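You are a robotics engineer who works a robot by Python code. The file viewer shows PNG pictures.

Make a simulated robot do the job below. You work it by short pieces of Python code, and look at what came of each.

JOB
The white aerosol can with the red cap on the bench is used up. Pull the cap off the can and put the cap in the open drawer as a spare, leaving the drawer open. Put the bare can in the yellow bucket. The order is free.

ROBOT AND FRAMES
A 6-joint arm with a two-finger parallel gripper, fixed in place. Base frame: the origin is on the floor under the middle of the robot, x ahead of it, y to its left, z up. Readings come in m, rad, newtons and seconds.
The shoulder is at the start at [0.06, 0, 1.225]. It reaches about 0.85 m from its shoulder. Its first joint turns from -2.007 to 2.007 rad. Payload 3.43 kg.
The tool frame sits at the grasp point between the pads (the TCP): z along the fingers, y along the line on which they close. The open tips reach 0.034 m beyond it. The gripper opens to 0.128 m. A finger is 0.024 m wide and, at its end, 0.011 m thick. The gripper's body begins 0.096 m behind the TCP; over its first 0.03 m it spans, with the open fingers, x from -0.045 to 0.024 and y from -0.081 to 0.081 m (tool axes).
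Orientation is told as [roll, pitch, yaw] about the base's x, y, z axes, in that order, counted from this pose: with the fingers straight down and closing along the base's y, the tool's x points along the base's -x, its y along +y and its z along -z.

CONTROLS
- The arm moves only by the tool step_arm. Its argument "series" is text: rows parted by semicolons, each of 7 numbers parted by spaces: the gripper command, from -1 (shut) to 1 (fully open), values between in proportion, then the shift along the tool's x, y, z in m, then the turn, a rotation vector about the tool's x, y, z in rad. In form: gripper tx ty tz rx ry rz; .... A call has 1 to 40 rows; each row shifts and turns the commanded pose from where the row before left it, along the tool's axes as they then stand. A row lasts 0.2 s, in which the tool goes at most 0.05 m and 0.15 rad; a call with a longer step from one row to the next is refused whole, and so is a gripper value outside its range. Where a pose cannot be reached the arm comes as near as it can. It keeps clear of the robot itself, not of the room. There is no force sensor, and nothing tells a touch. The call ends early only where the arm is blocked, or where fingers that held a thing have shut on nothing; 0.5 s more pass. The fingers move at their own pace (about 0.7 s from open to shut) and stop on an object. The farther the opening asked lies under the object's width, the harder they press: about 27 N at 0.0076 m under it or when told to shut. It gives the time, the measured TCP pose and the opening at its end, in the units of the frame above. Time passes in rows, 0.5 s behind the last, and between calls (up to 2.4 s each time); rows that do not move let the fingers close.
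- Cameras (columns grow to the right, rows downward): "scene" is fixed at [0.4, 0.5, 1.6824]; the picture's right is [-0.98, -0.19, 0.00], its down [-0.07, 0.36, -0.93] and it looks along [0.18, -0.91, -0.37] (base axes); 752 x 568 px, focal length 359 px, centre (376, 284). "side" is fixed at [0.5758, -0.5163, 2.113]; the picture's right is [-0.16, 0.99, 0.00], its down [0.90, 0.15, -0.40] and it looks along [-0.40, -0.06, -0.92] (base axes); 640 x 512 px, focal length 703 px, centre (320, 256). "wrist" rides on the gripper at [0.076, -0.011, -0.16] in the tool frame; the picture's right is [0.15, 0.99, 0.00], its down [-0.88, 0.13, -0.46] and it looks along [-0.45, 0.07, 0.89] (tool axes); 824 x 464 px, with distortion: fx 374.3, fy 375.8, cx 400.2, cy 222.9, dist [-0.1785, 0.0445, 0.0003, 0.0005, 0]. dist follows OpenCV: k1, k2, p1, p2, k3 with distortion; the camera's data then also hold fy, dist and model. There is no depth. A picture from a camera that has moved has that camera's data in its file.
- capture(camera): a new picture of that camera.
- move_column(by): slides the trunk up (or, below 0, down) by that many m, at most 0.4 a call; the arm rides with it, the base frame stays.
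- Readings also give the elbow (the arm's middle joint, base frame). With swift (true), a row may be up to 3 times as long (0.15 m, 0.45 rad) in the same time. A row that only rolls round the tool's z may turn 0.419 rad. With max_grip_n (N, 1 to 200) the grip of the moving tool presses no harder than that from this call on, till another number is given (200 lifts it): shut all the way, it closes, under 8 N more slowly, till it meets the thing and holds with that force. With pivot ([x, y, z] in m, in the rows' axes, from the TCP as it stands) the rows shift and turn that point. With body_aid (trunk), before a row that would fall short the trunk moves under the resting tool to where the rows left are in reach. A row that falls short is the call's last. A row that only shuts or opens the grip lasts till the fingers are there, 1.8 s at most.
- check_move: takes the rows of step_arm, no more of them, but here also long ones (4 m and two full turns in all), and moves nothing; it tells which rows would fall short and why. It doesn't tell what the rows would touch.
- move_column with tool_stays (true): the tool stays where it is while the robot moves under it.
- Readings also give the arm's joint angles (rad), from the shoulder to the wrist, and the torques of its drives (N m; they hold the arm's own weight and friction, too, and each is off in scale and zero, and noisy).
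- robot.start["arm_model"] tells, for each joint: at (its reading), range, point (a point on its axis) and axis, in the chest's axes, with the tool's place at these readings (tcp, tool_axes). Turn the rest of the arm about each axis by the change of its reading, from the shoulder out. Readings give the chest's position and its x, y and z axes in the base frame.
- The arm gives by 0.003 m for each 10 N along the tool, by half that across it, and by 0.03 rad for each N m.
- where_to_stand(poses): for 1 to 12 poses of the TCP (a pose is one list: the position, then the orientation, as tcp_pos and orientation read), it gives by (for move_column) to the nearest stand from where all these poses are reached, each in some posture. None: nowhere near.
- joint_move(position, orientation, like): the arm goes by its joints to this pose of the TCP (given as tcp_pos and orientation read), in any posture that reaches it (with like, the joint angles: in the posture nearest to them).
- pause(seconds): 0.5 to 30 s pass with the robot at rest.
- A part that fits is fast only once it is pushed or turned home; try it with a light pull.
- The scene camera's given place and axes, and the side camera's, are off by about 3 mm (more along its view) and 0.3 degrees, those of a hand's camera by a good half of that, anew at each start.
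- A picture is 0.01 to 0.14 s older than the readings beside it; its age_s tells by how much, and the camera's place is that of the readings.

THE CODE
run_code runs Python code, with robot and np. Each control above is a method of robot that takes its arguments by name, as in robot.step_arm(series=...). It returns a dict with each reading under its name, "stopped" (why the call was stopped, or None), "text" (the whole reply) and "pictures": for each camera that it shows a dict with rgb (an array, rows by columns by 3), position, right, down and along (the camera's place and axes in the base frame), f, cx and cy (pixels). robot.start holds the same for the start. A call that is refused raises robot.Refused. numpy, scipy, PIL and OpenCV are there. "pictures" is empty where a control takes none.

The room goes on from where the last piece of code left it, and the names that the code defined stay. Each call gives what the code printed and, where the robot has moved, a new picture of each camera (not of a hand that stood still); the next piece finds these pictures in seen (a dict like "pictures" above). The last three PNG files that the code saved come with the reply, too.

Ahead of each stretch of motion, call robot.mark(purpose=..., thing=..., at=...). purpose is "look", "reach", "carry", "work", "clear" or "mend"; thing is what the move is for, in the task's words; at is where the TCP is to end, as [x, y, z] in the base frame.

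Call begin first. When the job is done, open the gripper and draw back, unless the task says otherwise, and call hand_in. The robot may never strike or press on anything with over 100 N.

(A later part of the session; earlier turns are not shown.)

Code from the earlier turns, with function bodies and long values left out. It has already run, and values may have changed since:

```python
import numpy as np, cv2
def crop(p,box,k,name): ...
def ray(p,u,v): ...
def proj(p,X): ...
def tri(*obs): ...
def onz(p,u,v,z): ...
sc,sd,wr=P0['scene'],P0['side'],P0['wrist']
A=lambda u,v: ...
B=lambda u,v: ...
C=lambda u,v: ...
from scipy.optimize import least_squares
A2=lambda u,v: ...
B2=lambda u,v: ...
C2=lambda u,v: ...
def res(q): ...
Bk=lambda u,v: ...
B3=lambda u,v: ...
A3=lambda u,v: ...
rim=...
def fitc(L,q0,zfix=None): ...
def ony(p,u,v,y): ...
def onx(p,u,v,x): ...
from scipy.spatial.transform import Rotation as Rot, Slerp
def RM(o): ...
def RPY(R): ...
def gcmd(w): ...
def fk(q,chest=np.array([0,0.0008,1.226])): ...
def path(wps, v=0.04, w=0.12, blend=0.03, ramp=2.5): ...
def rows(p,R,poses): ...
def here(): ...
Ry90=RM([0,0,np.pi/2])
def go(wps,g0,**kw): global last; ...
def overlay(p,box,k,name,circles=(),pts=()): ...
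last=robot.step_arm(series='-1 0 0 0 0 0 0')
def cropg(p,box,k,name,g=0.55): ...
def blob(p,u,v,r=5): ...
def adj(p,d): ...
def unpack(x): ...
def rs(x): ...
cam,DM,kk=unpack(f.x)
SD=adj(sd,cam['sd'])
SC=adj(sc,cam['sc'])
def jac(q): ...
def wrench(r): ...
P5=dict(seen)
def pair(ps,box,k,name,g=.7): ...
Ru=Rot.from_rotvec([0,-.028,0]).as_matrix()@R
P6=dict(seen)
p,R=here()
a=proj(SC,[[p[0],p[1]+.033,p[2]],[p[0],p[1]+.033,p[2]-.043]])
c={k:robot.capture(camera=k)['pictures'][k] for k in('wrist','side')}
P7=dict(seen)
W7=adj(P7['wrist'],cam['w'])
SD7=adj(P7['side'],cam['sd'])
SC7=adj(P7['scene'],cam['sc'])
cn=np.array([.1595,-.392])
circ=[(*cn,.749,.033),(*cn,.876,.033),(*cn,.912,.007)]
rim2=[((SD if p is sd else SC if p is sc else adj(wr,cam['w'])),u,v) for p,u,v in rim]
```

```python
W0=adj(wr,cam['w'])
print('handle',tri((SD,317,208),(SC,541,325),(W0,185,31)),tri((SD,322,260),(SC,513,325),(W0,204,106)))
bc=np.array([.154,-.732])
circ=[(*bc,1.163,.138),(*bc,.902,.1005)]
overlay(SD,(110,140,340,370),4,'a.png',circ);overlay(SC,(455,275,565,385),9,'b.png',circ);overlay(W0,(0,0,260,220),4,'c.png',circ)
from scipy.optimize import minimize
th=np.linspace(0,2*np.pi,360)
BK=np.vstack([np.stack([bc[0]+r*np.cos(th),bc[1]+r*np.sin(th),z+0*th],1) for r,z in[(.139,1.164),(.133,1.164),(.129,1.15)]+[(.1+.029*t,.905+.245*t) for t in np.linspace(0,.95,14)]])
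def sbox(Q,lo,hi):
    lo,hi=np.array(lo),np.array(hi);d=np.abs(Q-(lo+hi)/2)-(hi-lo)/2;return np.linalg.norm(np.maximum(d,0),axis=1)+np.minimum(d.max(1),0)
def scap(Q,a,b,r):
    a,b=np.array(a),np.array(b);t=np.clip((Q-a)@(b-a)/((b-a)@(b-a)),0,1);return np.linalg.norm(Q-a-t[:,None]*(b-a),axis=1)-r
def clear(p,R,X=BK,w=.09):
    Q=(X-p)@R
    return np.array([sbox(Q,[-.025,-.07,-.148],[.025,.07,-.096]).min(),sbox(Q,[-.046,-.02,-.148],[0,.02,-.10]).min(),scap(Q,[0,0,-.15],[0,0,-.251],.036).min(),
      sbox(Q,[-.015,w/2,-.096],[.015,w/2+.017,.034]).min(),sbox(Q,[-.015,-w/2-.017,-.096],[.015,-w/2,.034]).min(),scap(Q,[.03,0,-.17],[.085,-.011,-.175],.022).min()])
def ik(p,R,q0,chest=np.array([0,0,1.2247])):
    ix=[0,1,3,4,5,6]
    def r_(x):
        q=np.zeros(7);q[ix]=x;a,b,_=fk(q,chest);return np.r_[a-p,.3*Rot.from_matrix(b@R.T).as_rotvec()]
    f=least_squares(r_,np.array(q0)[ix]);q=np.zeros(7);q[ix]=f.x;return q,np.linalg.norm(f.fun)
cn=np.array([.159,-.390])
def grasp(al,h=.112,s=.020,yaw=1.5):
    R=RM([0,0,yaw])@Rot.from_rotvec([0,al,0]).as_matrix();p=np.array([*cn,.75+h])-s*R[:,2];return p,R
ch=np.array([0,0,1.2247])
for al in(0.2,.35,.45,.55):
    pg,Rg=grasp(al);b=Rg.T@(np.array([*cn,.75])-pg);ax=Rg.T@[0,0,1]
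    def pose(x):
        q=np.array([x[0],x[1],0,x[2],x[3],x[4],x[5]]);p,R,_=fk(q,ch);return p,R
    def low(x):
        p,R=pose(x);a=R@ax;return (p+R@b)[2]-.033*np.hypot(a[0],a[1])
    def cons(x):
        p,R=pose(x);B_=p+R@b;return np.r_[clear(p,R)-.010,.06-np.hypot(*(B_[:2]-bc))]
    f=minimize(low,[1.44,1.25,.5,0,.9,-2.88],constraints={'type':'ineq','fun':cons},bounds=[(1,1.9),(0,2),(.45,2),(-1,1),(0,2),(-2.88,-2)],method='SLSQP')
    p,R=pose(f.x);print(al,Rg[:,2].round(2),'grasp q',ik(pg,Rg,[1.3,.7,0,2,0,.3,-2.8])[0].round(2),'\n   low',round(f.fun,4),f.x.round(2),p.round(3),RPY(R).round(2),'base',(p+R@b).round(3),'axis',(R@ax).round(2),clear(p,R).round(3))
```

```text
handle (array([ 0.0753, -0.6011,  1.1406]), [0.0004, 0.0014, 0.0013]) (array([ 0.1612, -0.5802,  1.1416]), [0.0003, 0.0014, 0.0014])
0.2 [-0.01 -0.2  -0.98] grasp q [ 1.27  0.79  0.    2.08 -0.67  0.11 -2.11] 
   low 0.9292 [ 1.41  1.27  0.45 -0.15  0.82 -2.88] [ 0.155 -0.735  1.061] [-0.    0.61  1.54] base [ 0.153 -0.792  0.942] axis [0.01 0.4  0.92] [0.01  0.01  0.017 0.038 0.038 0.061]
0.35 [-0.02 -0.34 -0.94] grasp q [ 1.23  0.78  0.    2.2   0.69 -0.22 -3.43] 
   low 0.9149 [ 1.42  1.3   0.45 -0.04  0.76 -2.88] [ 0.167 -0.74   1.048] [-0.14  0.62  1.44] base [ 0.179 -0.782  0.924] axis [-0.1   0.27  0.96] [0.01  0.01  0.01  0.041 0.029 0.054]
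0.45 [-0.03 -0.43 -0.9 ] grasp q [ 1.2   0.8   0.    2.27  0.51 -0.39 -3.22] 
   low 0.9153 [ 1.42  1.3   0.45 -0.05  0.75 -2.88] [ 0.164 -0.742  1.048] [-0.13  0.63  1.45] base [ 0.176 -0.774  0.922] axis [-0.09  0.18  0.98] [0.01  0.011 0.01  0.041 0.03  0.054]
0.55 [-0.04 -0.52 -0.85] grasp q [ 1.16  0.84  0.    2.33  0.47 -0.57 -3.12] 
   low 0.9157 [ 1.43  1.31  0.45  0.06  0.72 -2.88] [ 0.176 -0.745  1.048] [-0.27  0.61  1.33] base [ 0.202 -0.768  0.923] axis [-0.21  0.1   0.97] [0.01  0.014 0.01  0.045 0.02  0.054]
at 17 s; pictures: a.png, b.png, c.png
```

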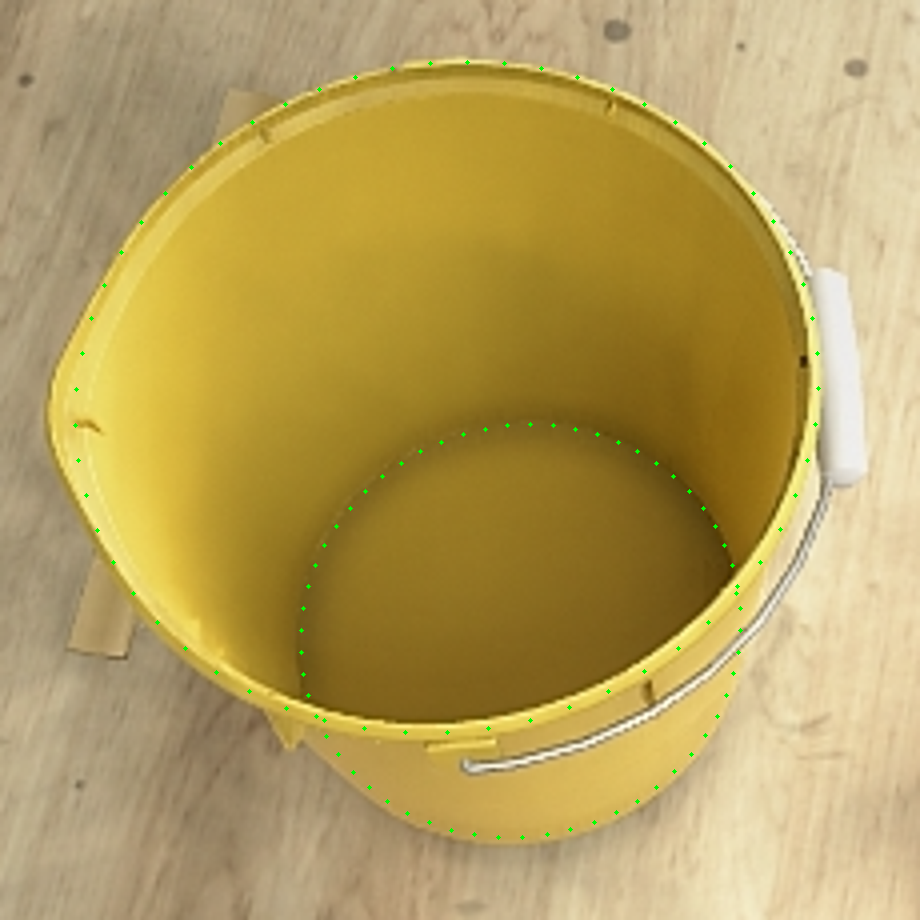

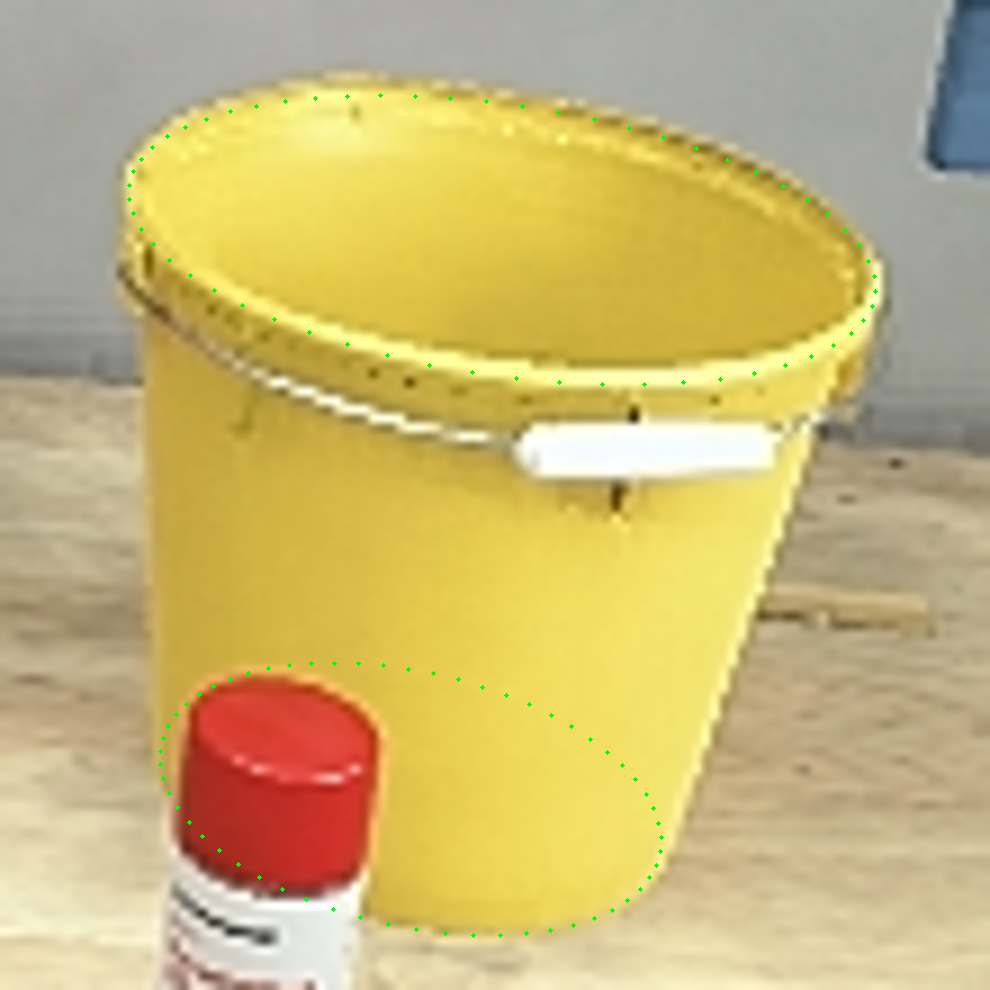

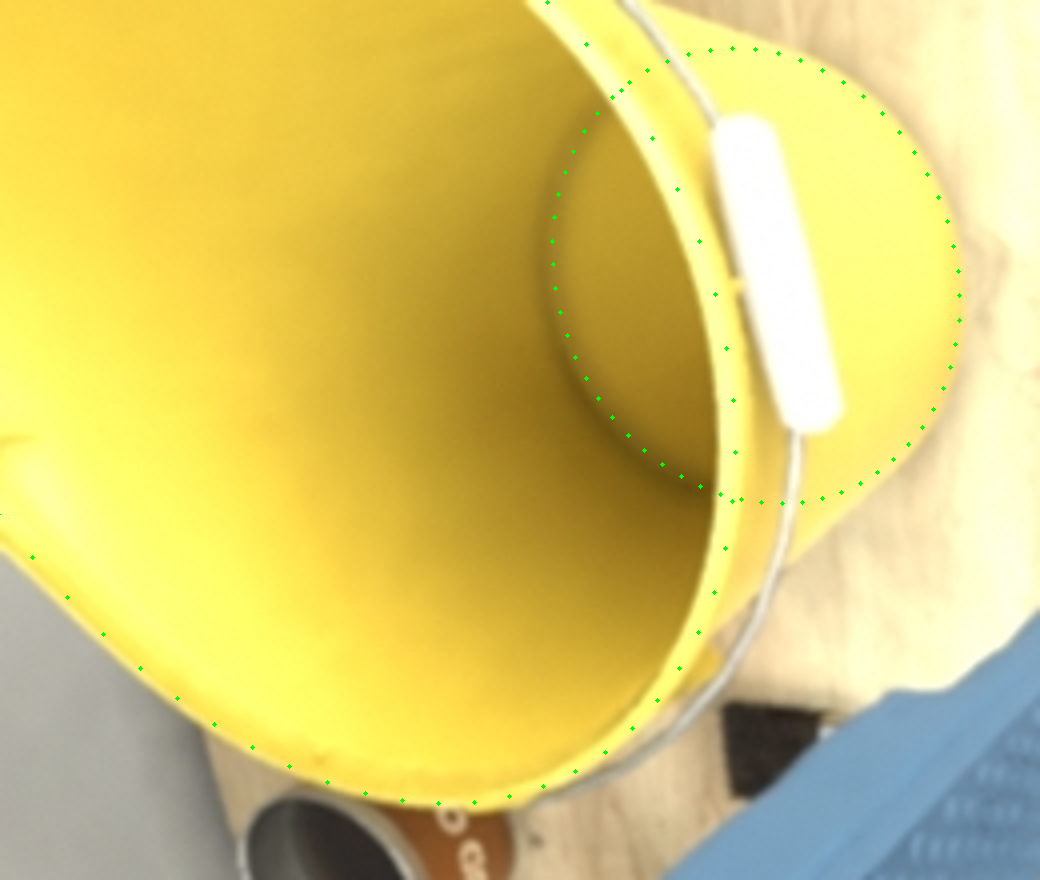

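```python
al=.52
for yaw in(1.6,1.65,1.7):
  for dz in(.15,.18,.21):
    pg,Rg=grasp(al,.118,.020,yaw);print(yaw,dz,ik(pg,Rg,[1.3,.3,0,2.3,-.2,.3,-2.8],ch-[0,0,dz])[0].round(2))
pg,Rg=grasp(al,.118,.020,1.7);b=Rg.T@(np.array([*cn,.75])-pg);ax=Rg.T@[0,0,1]
ch2=np.array([0,0,1.265])
def pose(x):
    q=np.array([x[0],x[1],0,x[2],x[3],x[4],x[5]]);p,R,_=fk(q,ch2);return p,R
for q4 in(.38,.45,.55):
    f=minimize(lambda x:low(x)+.15*(1-(pose(x)[1]@ax)[2]),[1.44,1.25,.6,0,.9,-2.88],constraints={'type':'ineq','fun':cons},bounds=[(1,1.9),(0,2),(q4,2),(-1,1),(0,2),(-2.88,-2)],method='SLSQP',options={'ftol':1e-9})
    p,R=pose(f.x);print('low',round(low(f.x),4),f.x.round(2),p.round(3),RPY(R).round(3),'base',(p+R@b).round(3),'axis',(R@ax).round(2),clear(p,R).round(3))
    print(robot.where_to_stand(poses=[[*map(float,p-(ch2-ch)),*map(float,RPY(R))]])['text'])
```

```text
1.6 0.15 [ 1.21  0.23  0.    2.43 -1.68  0.16 -1.17]
1.6 0.18 [ 1.21  0.13  0.    2.41 -1.03  0.19 -1.83]
1.6 0.21 [ 1.21  0.04  0.    2.39 -0.65  0.27 -2.22]
1.65 0.15 [ 1.24  0.23  0.    2.44 -1.8   0.13 -1.11]
1.65 0.18 [ 1.24  0.13  0.    2.42 -0.97  0.15 -1.96]
1.65 0.21 [ 1.24  0.04  0.    2.39 -0.56  0.24 -2.38]
1.7 0.15 [ 1.26  0.22  0.    2.45  1.16 -0.1  -4.14]
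1.7 0.18 [ 1.26  0.12  0.    2.43 -0.85  0.12 -2.14]
1.7 0.21 [ 1.26  0.04  0.    2.4  -0.43  0.21 -2.57]
low 0.9067 [ 1.42  1.4   0.38 -0.06  0.75 -2.88] [ 0.165 -0.738  1.044] [-0.113  0.6    1.458] base [ 0.176 -0.76   0.911] axis [-0.09  0.09  0.99] [0.01  0.01  0.01  0.04  0.031 0.054]
by: None
low 0.9094 [ 1.42  1.37  0.45 -0.04  0.7  -2.88] [ 0.166 -0.74   1.047] [-0.135  0.613  1.444] base [ 0.18  -0.763  0.914] axis [-0.1   0.1   0.99] [0.01  0.01  0.01  0.041 0.029 0.054]
by: None
low 0.9155 [ 1.42  1.32  0.55 -0.02  0.61 -2.88] [ 0.168 -0.744  1.053] [-0.175  0.646  1.414] base [ 0.185 -0.772  0.922] axis [-0.13  0.14  0.98] [0.01  0.011 0.01  0.043 0.027 0.054]
by: None
at 17 s; pictures: scene, wrist, side
```

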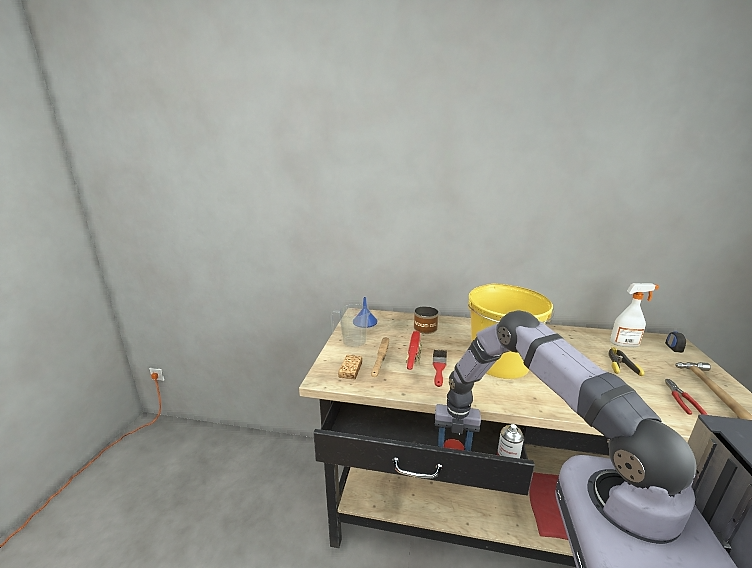

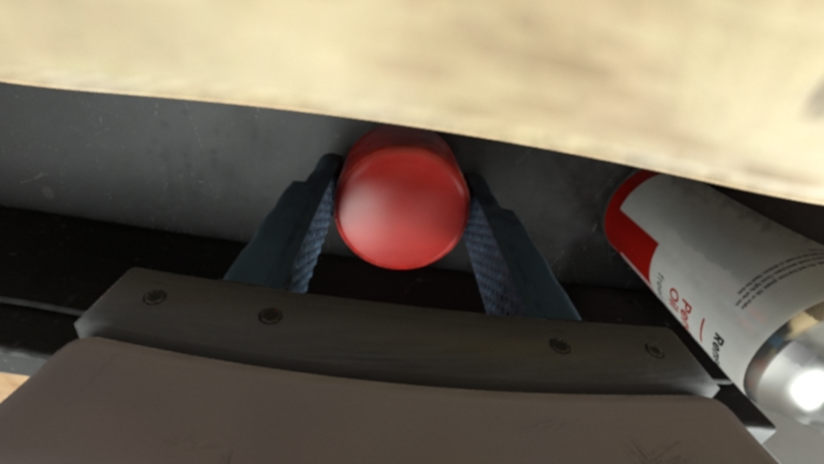

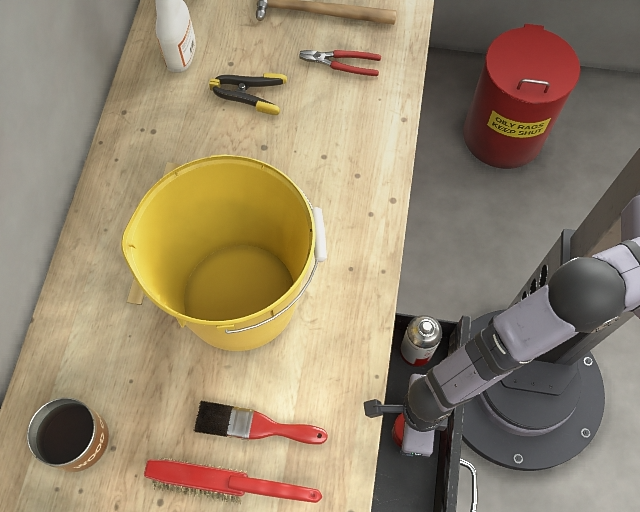

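```python
p0,Rn=here()
for q4,q7 in((.38,-2.88),(.45,-2.88),(.55,-2.88),(.7,-2.88),(.45,-2.7),(.55,-2.7),(.7,-2.7)):
    q2=1.37-(q4-.45)/2
    qs=[[1.1,.7,0,1.5,0,.9,-2.6],[1.42,.8,0,.9,-.04,.8,q7],[1.42,q2,0,q4,-.04,.7-(q4-.45)/2,q7]]
    ps=[(*fk(q,ch)[:2],-1) for q in qs]
    print(q4,q7,robot.check_move(series=rows(p0,Rn,ps))['text'],'|',robot.where_to_stand(poses=[[*map(float,ps[-1][0]),*map(float,RPY(ps[-1][1]))]])['text'])
```

```text
0.38 -2.88 every row is in reach | by: None
0.45 -2.88 every row is in reach | by: None
0.55 -2.88 every row is in reach | by: None
0.7 -2.88 every row is in reach | by: None
0.45 -2.7 every row is in reach | by: None
0.55 -2.7 every row is in reach | by: None
0.7 -2.7 every row is in reach | by: None
at 17 s; pictures: scene, wrist, side
```

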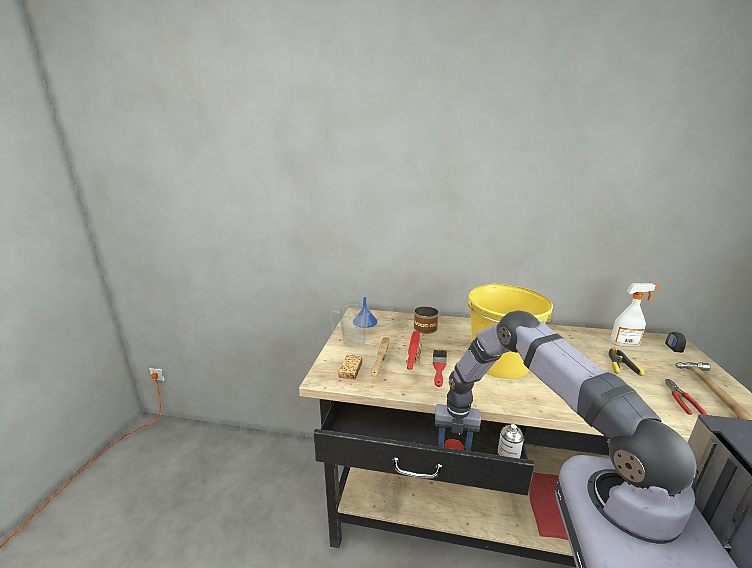

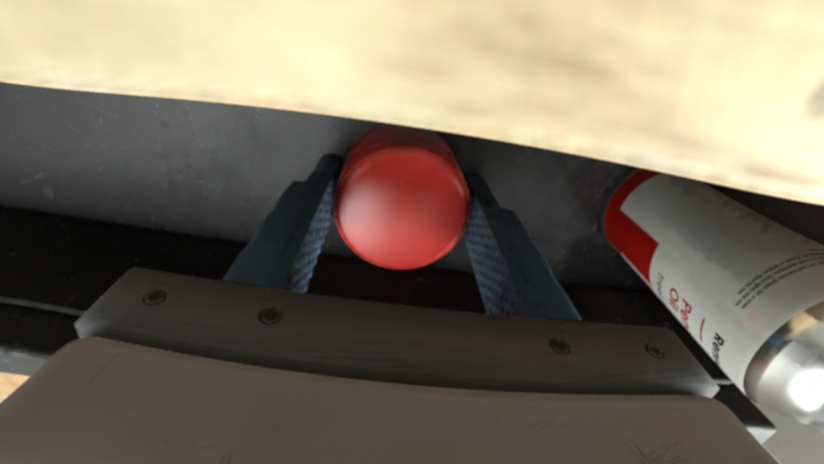

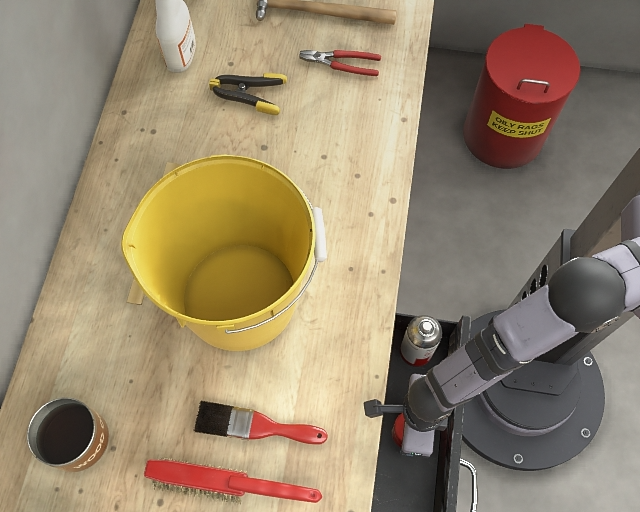

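```python
al=.48;pg,Rg=grasp(al,.118,.020,1.65);dz=.21
p,R=here();g=gcmd(.092)
wps=[([p[0],p[1],.93],R,g),([.27,-.386,1.04],RM([0,.15,1.6]),g),(pg+[0,0,dz],Rg,g)]
pl=path([(p,R,g)]+wps,v=.04);q=last['joint angles']
for a,b_,_ in pl: q,e=ik(a,b_,q);print(a.round(3),q.round(2))
ck=robot.check_move(series=rows(p,R,pl))['text'];print(ck)
if ck.startswith('every'):
    last=robot.step_arm(series='-1 0 0 0.002 0 0 0')
    robot.mark(purpose='clear',thing='red cap',at=[float(p[0]),float(p[1]),.793])
    last=robot.step_arm(series='%f 0 0 0 0 0 0'%g);print(last['tcp_pos'],last['width'])
    robot.mark(purpose='reach',thing='bare can',at=[*map(float,pg)])
    go(wps,g,v=.04)
print(pg,RPY(Rg))
```

```text
[ 0.323 -0.386  0.802] [ 0.98  1.19  0.    1.44  0.01  0.5  -2.55]
[ 0.323 -0.386  0.824] [ 0.98  1.13  0.    1.49  0.01  0.52 -2.55]
[ 0.323 -0.386  0.859] [ 0.98  1.04  0.    1.54  0.01  0.56 -2.55]
[ 0.323 -0.386  0.895] [ 0.98  0.94  0.    1.58  0.01  0.62 -2.55]
[ 0.319 -0.386  0.931] [ 0.98  0.84  0.    1.62 -0.    0.66 -2.55]
[ 0.306 -0.386  0.964] [ 0.99  0.73  0.    1.71 -0.04  0.66 -2.54]
[ 0.291 -0.386  0.997] [ 1.01  0.61  0.    1.79 -0.07  0.66 -2.54]
[ 0.273 -0.386  1.028] [ 1.03  0.5   0.    1.87 -0.11  0.65 -2.54]
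[ 0.247 -0.385  1.051] [ 1.06  0.38  0.    1.99 -0.17  0.59 -2.53]
[ 0.215 -0.383  1.067] [ 1.11  0.25  0.    2.13 -0.26  0.48 -2.52]
[ 0.184 -0.382  1.083] [ 1.18  0.14  0.    2.26 -0.34  0.38 -2.52]
[ 0.165 -0.381  1.093] [ 1.23  0.07  0.    2.33 -0.39  0.31 -2.53]
[ 0.158 -0.381  1.096] [ 1.25  0.05  0.    2.35 -0.4   0.29 -2.54]
every row is in reach
[0.3222, -0.3873, 0.7921] 0.0921
t: 21.7
tcp_pos: [0.1569, -0.3811, 1.0958]
orientation: [-0.002, 0.478, 1.647]
width: 0.0921
joint angles: [1.251, 0.052, 0.0, 2.358, -0.398, 0.286, -2.543]
joint torques: [-0.73, -6.94, 0.54, -6.37, -0.1, -0.49, -0.11]
elbow: [0.0754, -0.0463, 1.5221]
joints allow a turn about the tool's z of: [5.585, -0.524]
trunk travel left (down, up): [-0.905, 0.085]
chest position: [-0.0002, 0.0001, 1.2247]
chest axes: [[1.0, 0.0, 0.0], [0.0, 1.0, -0.0001], [0.0, 0.0001, 1.0]]
[ 0.15826927 -0.38079337  0.8857399 ] [0.   0.48 1.65]
at 22 s; pictures: scene, wrist, side
```

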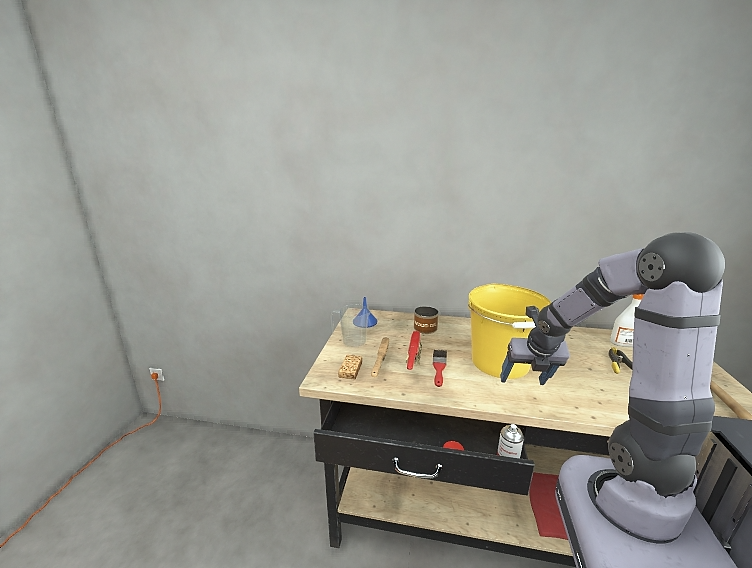

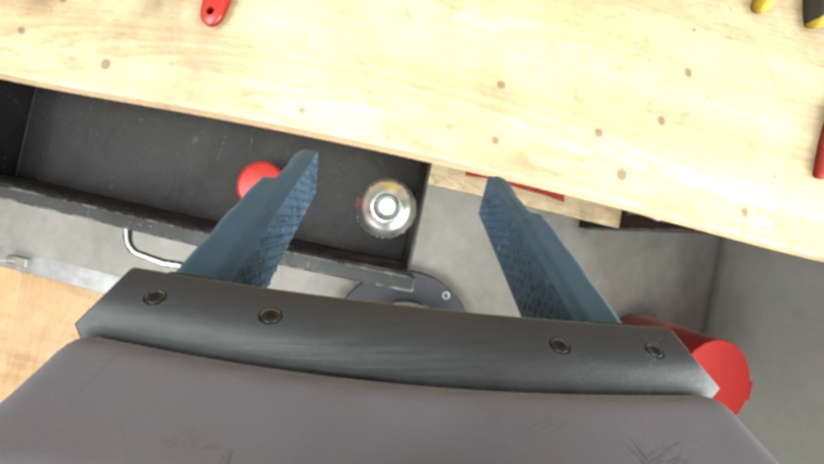

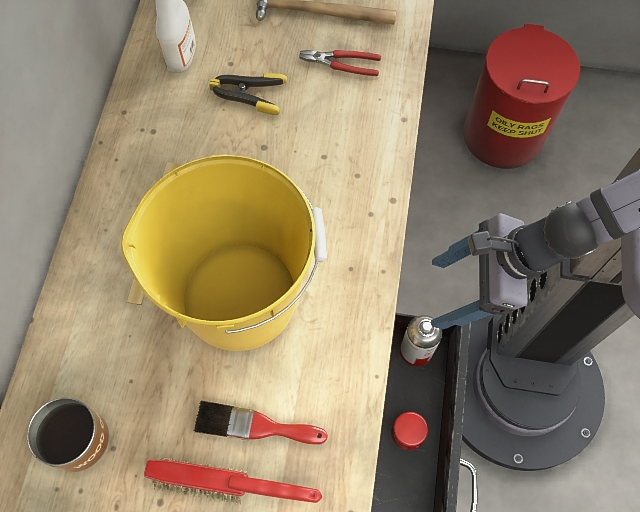

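```python
P8=dict(seen);W8=adj(P8['wrist'],cam['w'])
X=onz(W8,387,206,.912);p,R=here();gp=p+.02*R[:,2];print(X,gp)
if np.linalg.norm(X[:2]-gp[:2])<.005:
    last=robot.move_column(by=-.211);print(last['text'])
    c={k:robot.capture(camera=k)['pictures'][k] for k in('scene','side')}
    pair([c['scene']],(480,360,580,480),9,'a.png');pair([c['side']],(385,270,505,380),8,'b.png')
```

```text
[ 0.1586 -0.3885  0.912 ] [ 0.15764028 -0.39027032  1.0780417 ]
t: 24.8
tcp_pos: [0.1564, -0.3792, 0.8859]
orientation: [0.0, 0.478, 1.647]
width: 0.0921
joint angles: [1.251, 0.051, 0.0, 2.36, -0.4, 0.286, -2.539]
joint torques: [-0.29, -6.96, 0.56, -6.33, 0.0, -0.58, -0.17]
elbow: [0.0763, -0.0493, 1.31]
trunk travel left (down, up): [-0.694, 0.296]
chest position: [-0.001, -0.0, 1.0139]
chest axes: [[1.0, 0.0, 0.0], [0.0, 1.0, 0.0], [0.0, 0.0, 1.0]]
at 25 s; pictures: scene, wrist, side, a.png, b.png
```

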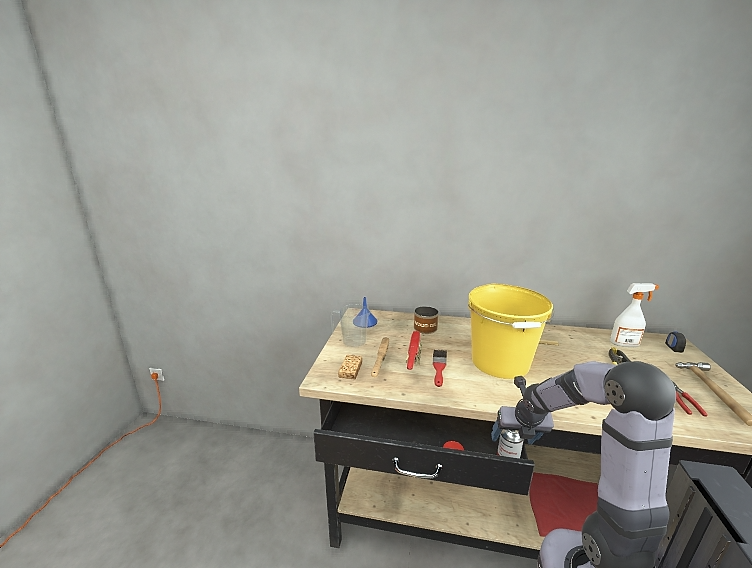

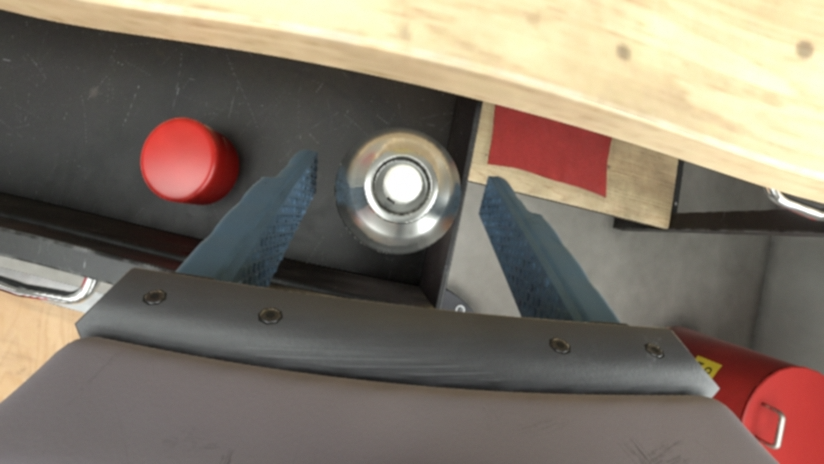

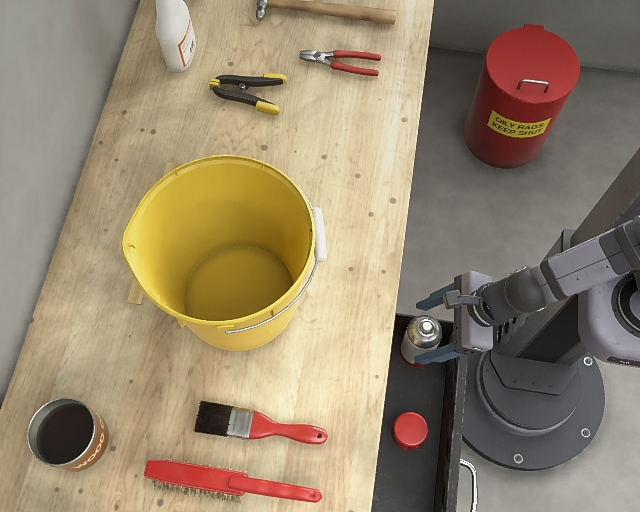

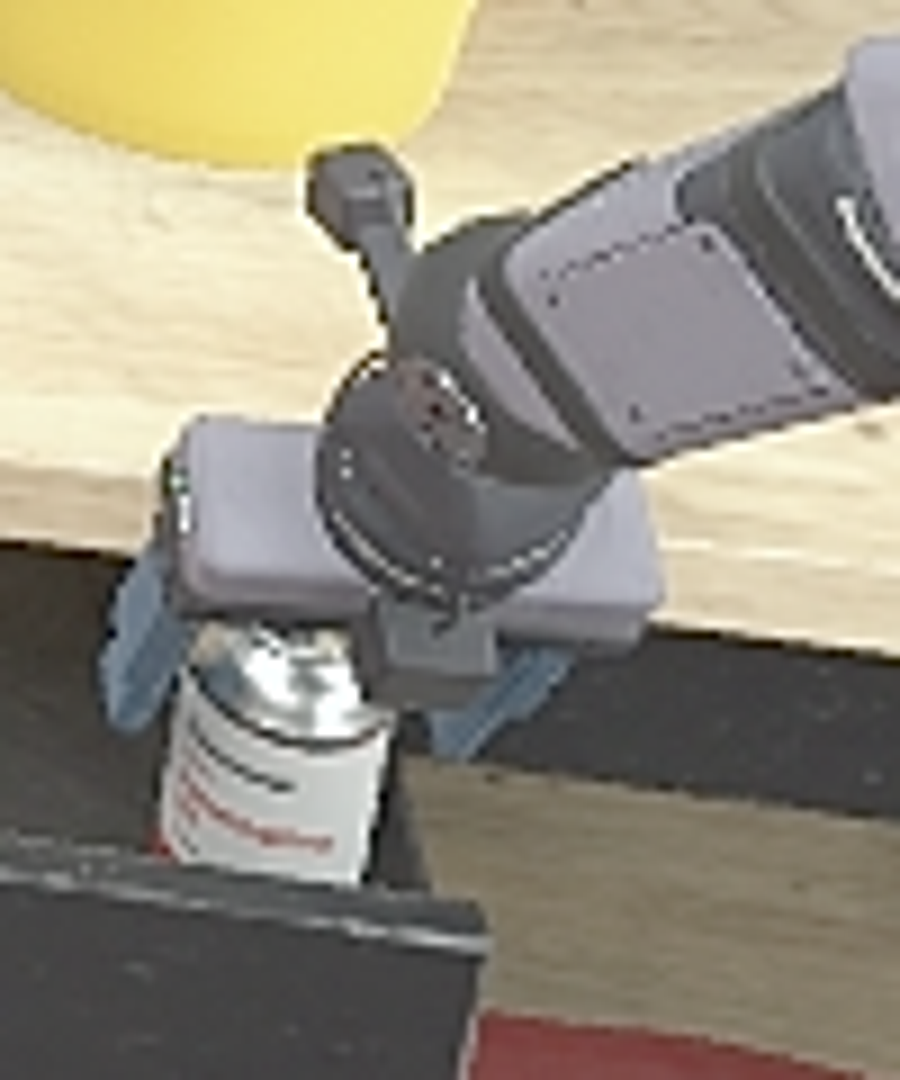

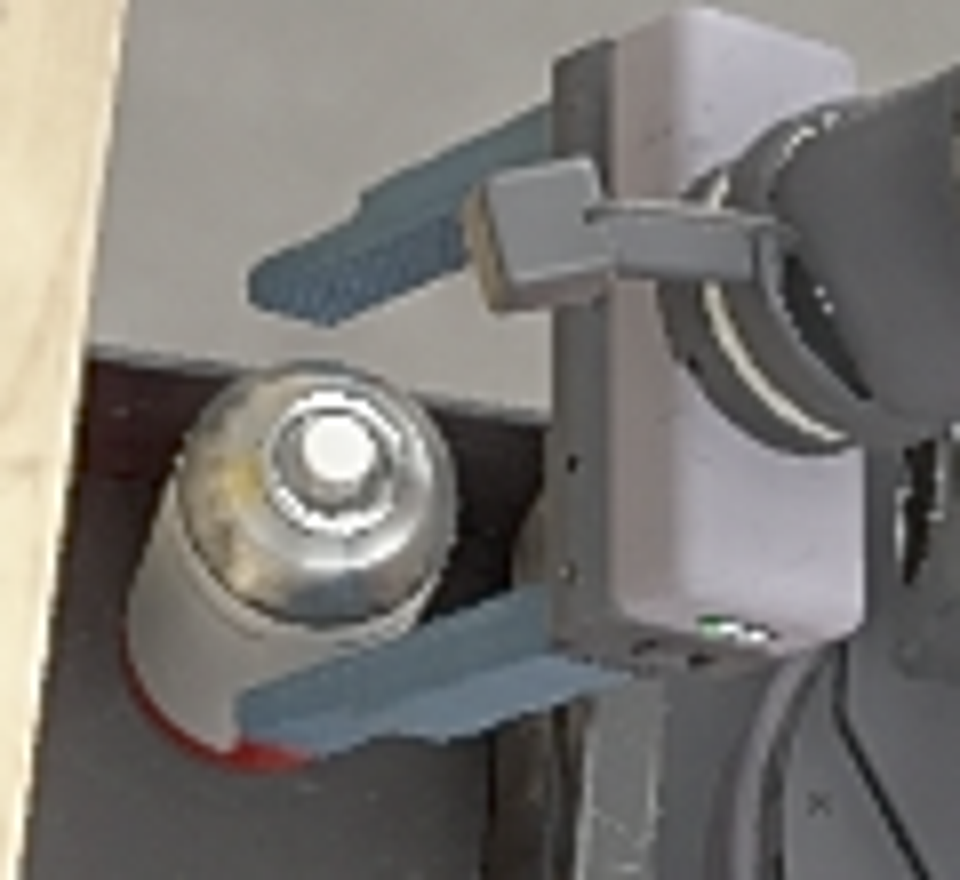

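```python
last=robot.step_arm(series='-1 0 0 0 0 0 0');print(last['text'])
pG,RG=here()
P9=robot.capture(camera='wrist')['pictures']
if .058<last['width']<.069:
    robot.mark(purpose='carry',thing='bare can, into the yellow bucket',at=[.166,-.74,1.047])
    last=robot.move_column(by=.25);print(last['text'])
    c=robot.capture(camera='wrist')['pictures']
    pair([P9['wrist'],c['wrist']],(310,100,490,280),4,'a.png',1)
```

```text
t: 25.7
tcp_pos: [0.1568, -0.3803, 0.8841]
orientation: [0.0, 0.478, 1.649]
width: 0.065
joint angles: [1.25, 0.052, 0.0, 2.36, -0.405, 0.284, -2.536]
joint torques: [-0.16, -7.59, 0.54, -6.34, -0.07, -0.58, -0.12]
elbow: [0.0763, -0.0493, 1.31]
joints allow a turn about the tool's z of: [5.585, -0.524]
trunk travel left (down, up): [-0.694, 0.296]
chest position: [-0.001, -0.0, 1.0139]
chest axes: [[1.0, 0.0, -0.0001], [0.0, 1.0, 0.0], [0.0001, 0.0, 1.0]]
t: 29.4
tcp_pos: [0.1575, -0.3788, 1.1343]
orientation: [0.0, 0.478, 1.649]
width: 0.065
joint angles: [1.25, 0.052, 0.0, 2.358, -0.4, 0.286, -2.539]
joint torques: [-0.46, -9.04, 0.52, -6.96, -0.03, -0.78, -0.18]
elbow: [0.0755, -0.0511, 1.5578]
trunk travel left (down, up): [-0.944, 0.046]
chest position: [0.0004, 0.0009, 1.2651]
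chest axes: [[1.0, 0.0, -0.0001], [0.0, 1.0, 0.0001], [0.0001, -0.0001, 1.0]]
at 29 s; pictures: scene, wrist, side, a.png
```

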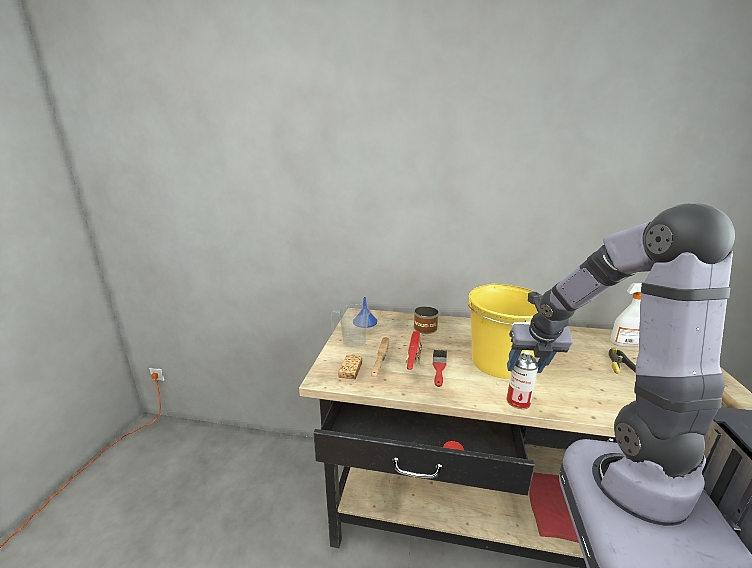

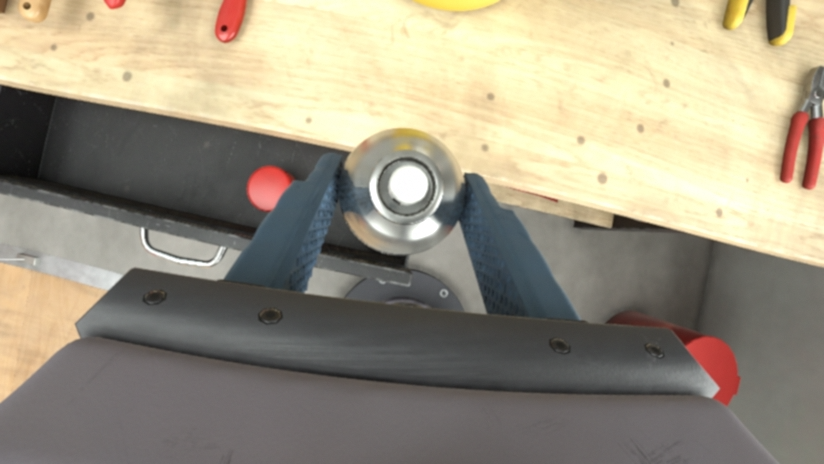

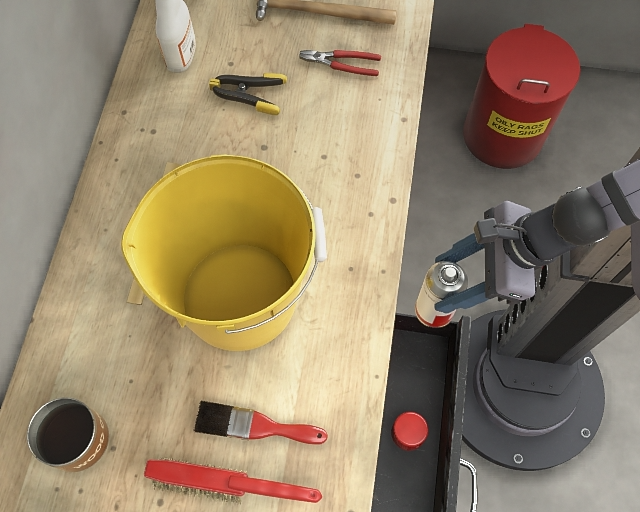

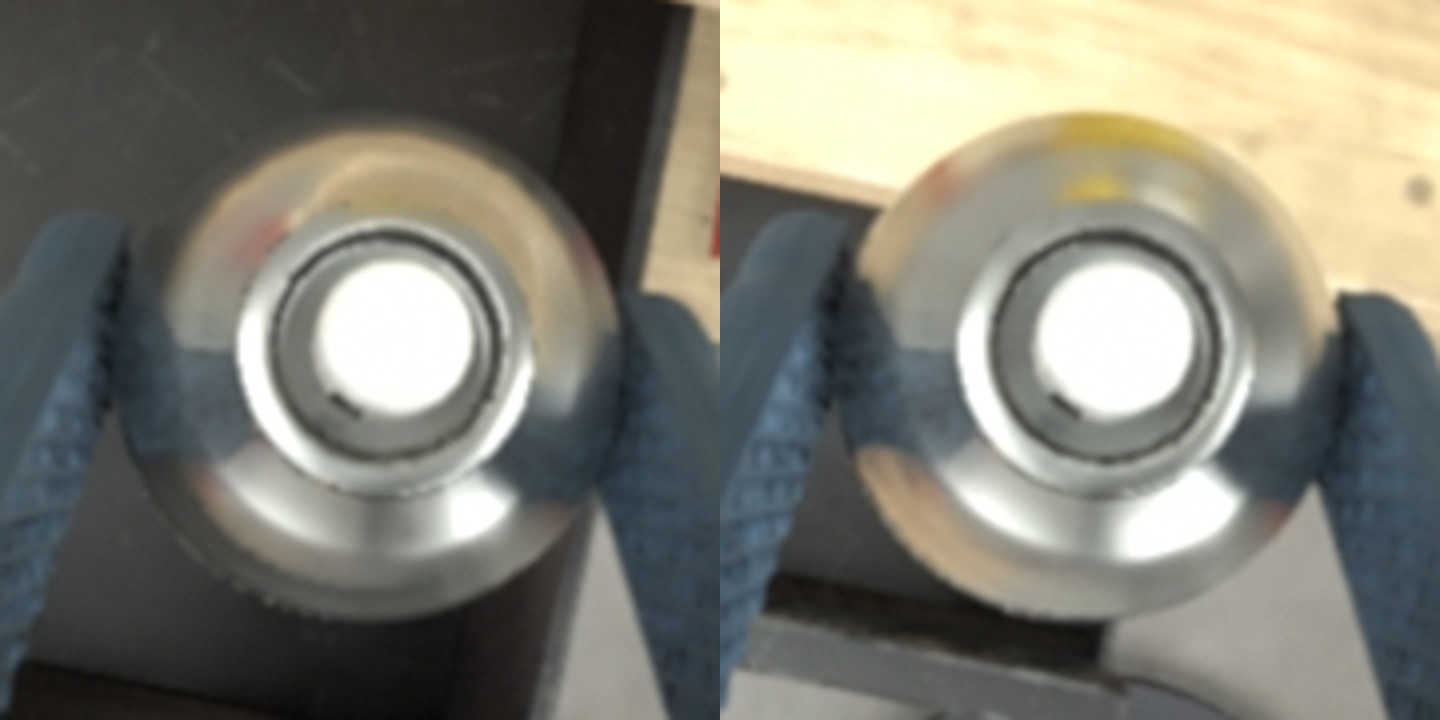

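```python
ch2=np.array(last['chest position'])
b=RG.T@(np.array([.1575,-.389,.75])-pG);ax=RG.T@[0,0,1];print(b,ax)
f=minimize(lambda x:low(x)+.15*(1-(pose(x)[1]@ax)[2]),[1.44,1.25,.6,0,.9,-2.87],constraints={'type':'ineq','fun':cons},bounds=[(1,1.9),(0,2),(.40,2),(-1,1),(0,2),(-2.87,-2)],method='SLSQP',options={'ftol':1e-9})
pf,Rf=pose(f.x);print('low',round(low(f.x),4),f.x.round(2),pf.round(4),RPY(Rf).round(3),'base',(pf+Rf@b).round(3),'axis',(Rf@ax).round(2),clear(pf,Rf).round(3))
HB=np.vstack([BK,np.linspace([.072,-.591,1.147],[.163,-.570,1.147],20)])
def canclear(p,R):
    Q=HB-(p+R@b);a=R@ax;h=Q@a;r=np.linalg.norm(Q-h[:,None]*a,axis=1);return np.hypot(np.maximum(r-.033,0),np.maximum(np.abs(h-.08)-.08,0)).min()
p,R=here()
Rm=Slerp([0,1],Rot.from_matrix([R,Rf]))(.45).as_matrix()
wps=[([.16,-.50,1.34],Rm,-1),([.163,-.66,1.345],Rf,-1),([pf[0],-.712,1.21],Rf,-1),(pf+[0,.002,.03],Rf,-1)]
pl=path([(p,R,-1)]+wps,v=.035,blend=.04,ramp=4);q=last['joint angles']
for a,b_,_ in pl: q,e=ik(a,b_,q,ch2);print(a.round(3),q.round(2),round(e,4),clear(a,b_).min().round(3),canclear(a,b_).round(3))
print(robot.check_move(series=rows(p,R,pl+[(pf,Rf,-1)]))['text'])
```

```text
[-5.39367490e-02 -1.81818915e-05  1.23084592e-01] [ 4.60004263e-01 -2.77555756e-17 -8.87916707e-01]
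low 0.9099 [ 1.42  1.39  0.4  -0.05  0.73 -2.87] [ 0.1659 -0.7395  1.0464] [-0.129  0.61   1.44 ] base [ 0.178 -0.767  0.916] axis [-0.1   0.14  0.99] [0.01  0.01  0.01  0.041 0.03  0.054]
[ 0.158 -0.381  1.138] [ 1.25  0.05  0.    2.35 -0.39  0.3  -2.56] 0.0 0.189 0.147
[ 0.158 -0.387  1.149] [ 1.26  0.04  0.    2.31 -0.34  0.33 -2.61] 0.0 0.18 0.141
[ 0.158 -0.398  1.167] [ 1.27  0.03  0.    2.26 -0.27  0.39 -2.68] 0.0 0.166 0.13
[ 0.158 -0.413  1.193] [ 1.28  0.02  0.    2.17 -0.22  0.47 -2.74] 0.0 0.15 0.114
[ 0.159 -0.431  1.222] [ 1.29  0.02  0.    2.06 -0.17  0.56 -2.79] 0.0 0.138 0.096
[ 0.159 -0.448  1.252] [ 1.31  0.04  0.    1.95 -0.14  0.65 -2.82] 0.0 0.133 0.077
[ 0.159 -0.465  1.281] [ 1.32  0.06  0.    1.83 -0.12  0.74 -2.85] 0.0 0.136 0.057
[ 0.16  -0.483  1.31 ] [ 1.33  0.1   0.    1.69 -0.1   0.83 -2.86] 0.0 0.147 0.05
[ 0.16  -0.505  1.331] [ 1.34  0.16  0.    1.55 -0.09  0.89 -2.88] 0.0 0.154 0.052
[ 0.161 -0.534  1.341] [ 1.36  0.25  0.    1.41 -0.08  0.93 -2.88] 0.0 0.149 0.046
[ 0.161 -0.567  1.342] [ 1.37  0.36  0.    1.26 -0.07  0.95 -2.88] 0.0 0.14 0.044
[ 0.162 -0.601  1.343] [ 1.38  0.48  0.    1.08 -0.06  0.99 -2.88] 0.0 0.138 0.043
[ 0.163 -0.634  1.342] [ 1.39  0.62  0.    0.86 -0.06  1.05 -2.88] 0.0 0.139 0.05
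[ 0.163 -0.659  1.33 ] [ 1.4   0.74  0.    0.7  -0.05  1.08 -2.87] 0.0 0.132 0.059
[ 0.164 -0.675  1.305] [ 1.4   0.82  0.    0.65 -0.05  1.05 -2.87] 0.0 0.116 0.063
[ 0.165 -0.688  1.273] [ 1.41  0.87  0.    0.67 -0.05  0.99 -2.87] 0.0 0.094 0.066
[ 0.165 -0.7    1.241] [ 1.41  0.93  0.    0.66 -0.05  0.94 -2.87] 0.0 0.072 0.067
[ 0.166 -0.71   1.209] [ 1.41  0.99  0.    0.64 -0.05  0.89 -2.87] 0.0 0.058 0.064
[ 0.166 -0.718  1.176] [ 1.41  1.06  0.    0.63 -0.05  0.83 -2.87] 0.0 0.051 0.056
[ 0.166 -0.725  1.143] [ 1.41  1.12  0.    0.62 -0.05  0.78 -2.87] 0.0 0.043 0.049
[ 0.166 -0.73   1.114] [ 1.41  1.19  0.    0.58 -0.05  0.75 -2.87] 0.0 0.03 0.042
[ 0.166 -0.734  1.093] [ 1.42  1.25  0.    0.53 -0.05  0.74 -2.87] 0.0 0.021 0.036
[ 0.166 -0.737  1.081] [ 1.42  1.29  0.    0.48 -0.05  0.74 -2.87] 0.0 0.015 0.034
[ 0.166 -0.738  1.076] [ 1.42  1.31  0.    0.47 -0.05  0.75 -2.87] 0.0 0.014 0.032
every row is in reach
at 29 s; pictures: scene, wrist, side
```

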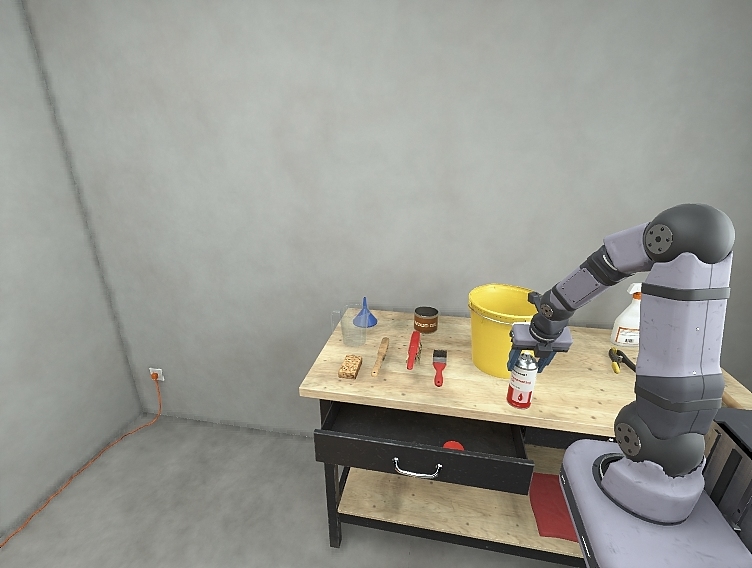

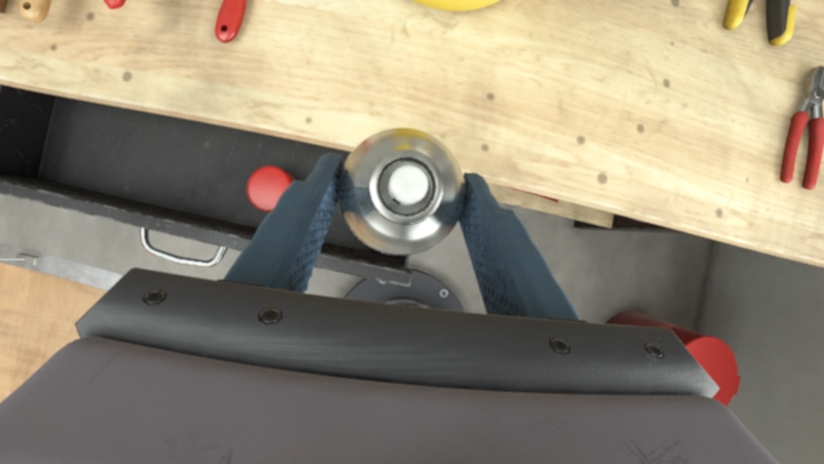

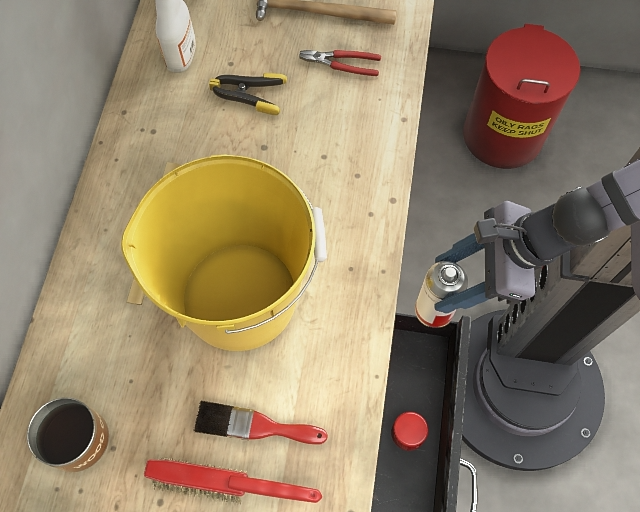

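```python
go(wps,-1,v=.035,blend=.04,ramp=4)
p,R=here();print(p-pf,Rot.from_matrix(R@Rf.T).as_rotvec(),clear(p,R).round(3))
c={k:robot.capture(camera=k)['pictures'][k] for k in('scene','side')}
pair([c['scene']],(455,255,585,385),8,'a.png',1);pair([c['side']],(170,160,400,360),5,'b.png',.8)
```

```text
t: 34.6
tcp_pos: [0.1645, -0.7372, 1.0771]
orientation: [-0.129, 0.613, 1.442]
width: 0.065
joint angles: [1.417, 1.292, 0.0, 0.499, -0.058, 0.728, -2.866]
joint torques: [-0.47, -21.92, 0.57, -8.91, 0.0, -1.24, -0.17]
elbow: [0.1058, -0.2915, 1.3118]
joints allow a turn about the tool's z of: [5.76, 0.0]
trunk travel left (down, up): [-0.944, 0.046]
chest position: [0.0004, 0.0005, 1.2652]
chest axes: [[1.0, 0.0, -0.0001], [0.0, 1.0, 0.0004], [0.0001, -0.0004, 1.0]]
[-0.00135681  0.00232128  0.03065324] [-0.00246877  0.00057875  0.00141191] [0.014 0.014 0.026 0.042 0.036 0.071]
at 35 s; pictures: scene, wrist, side, a.png, b.png
```

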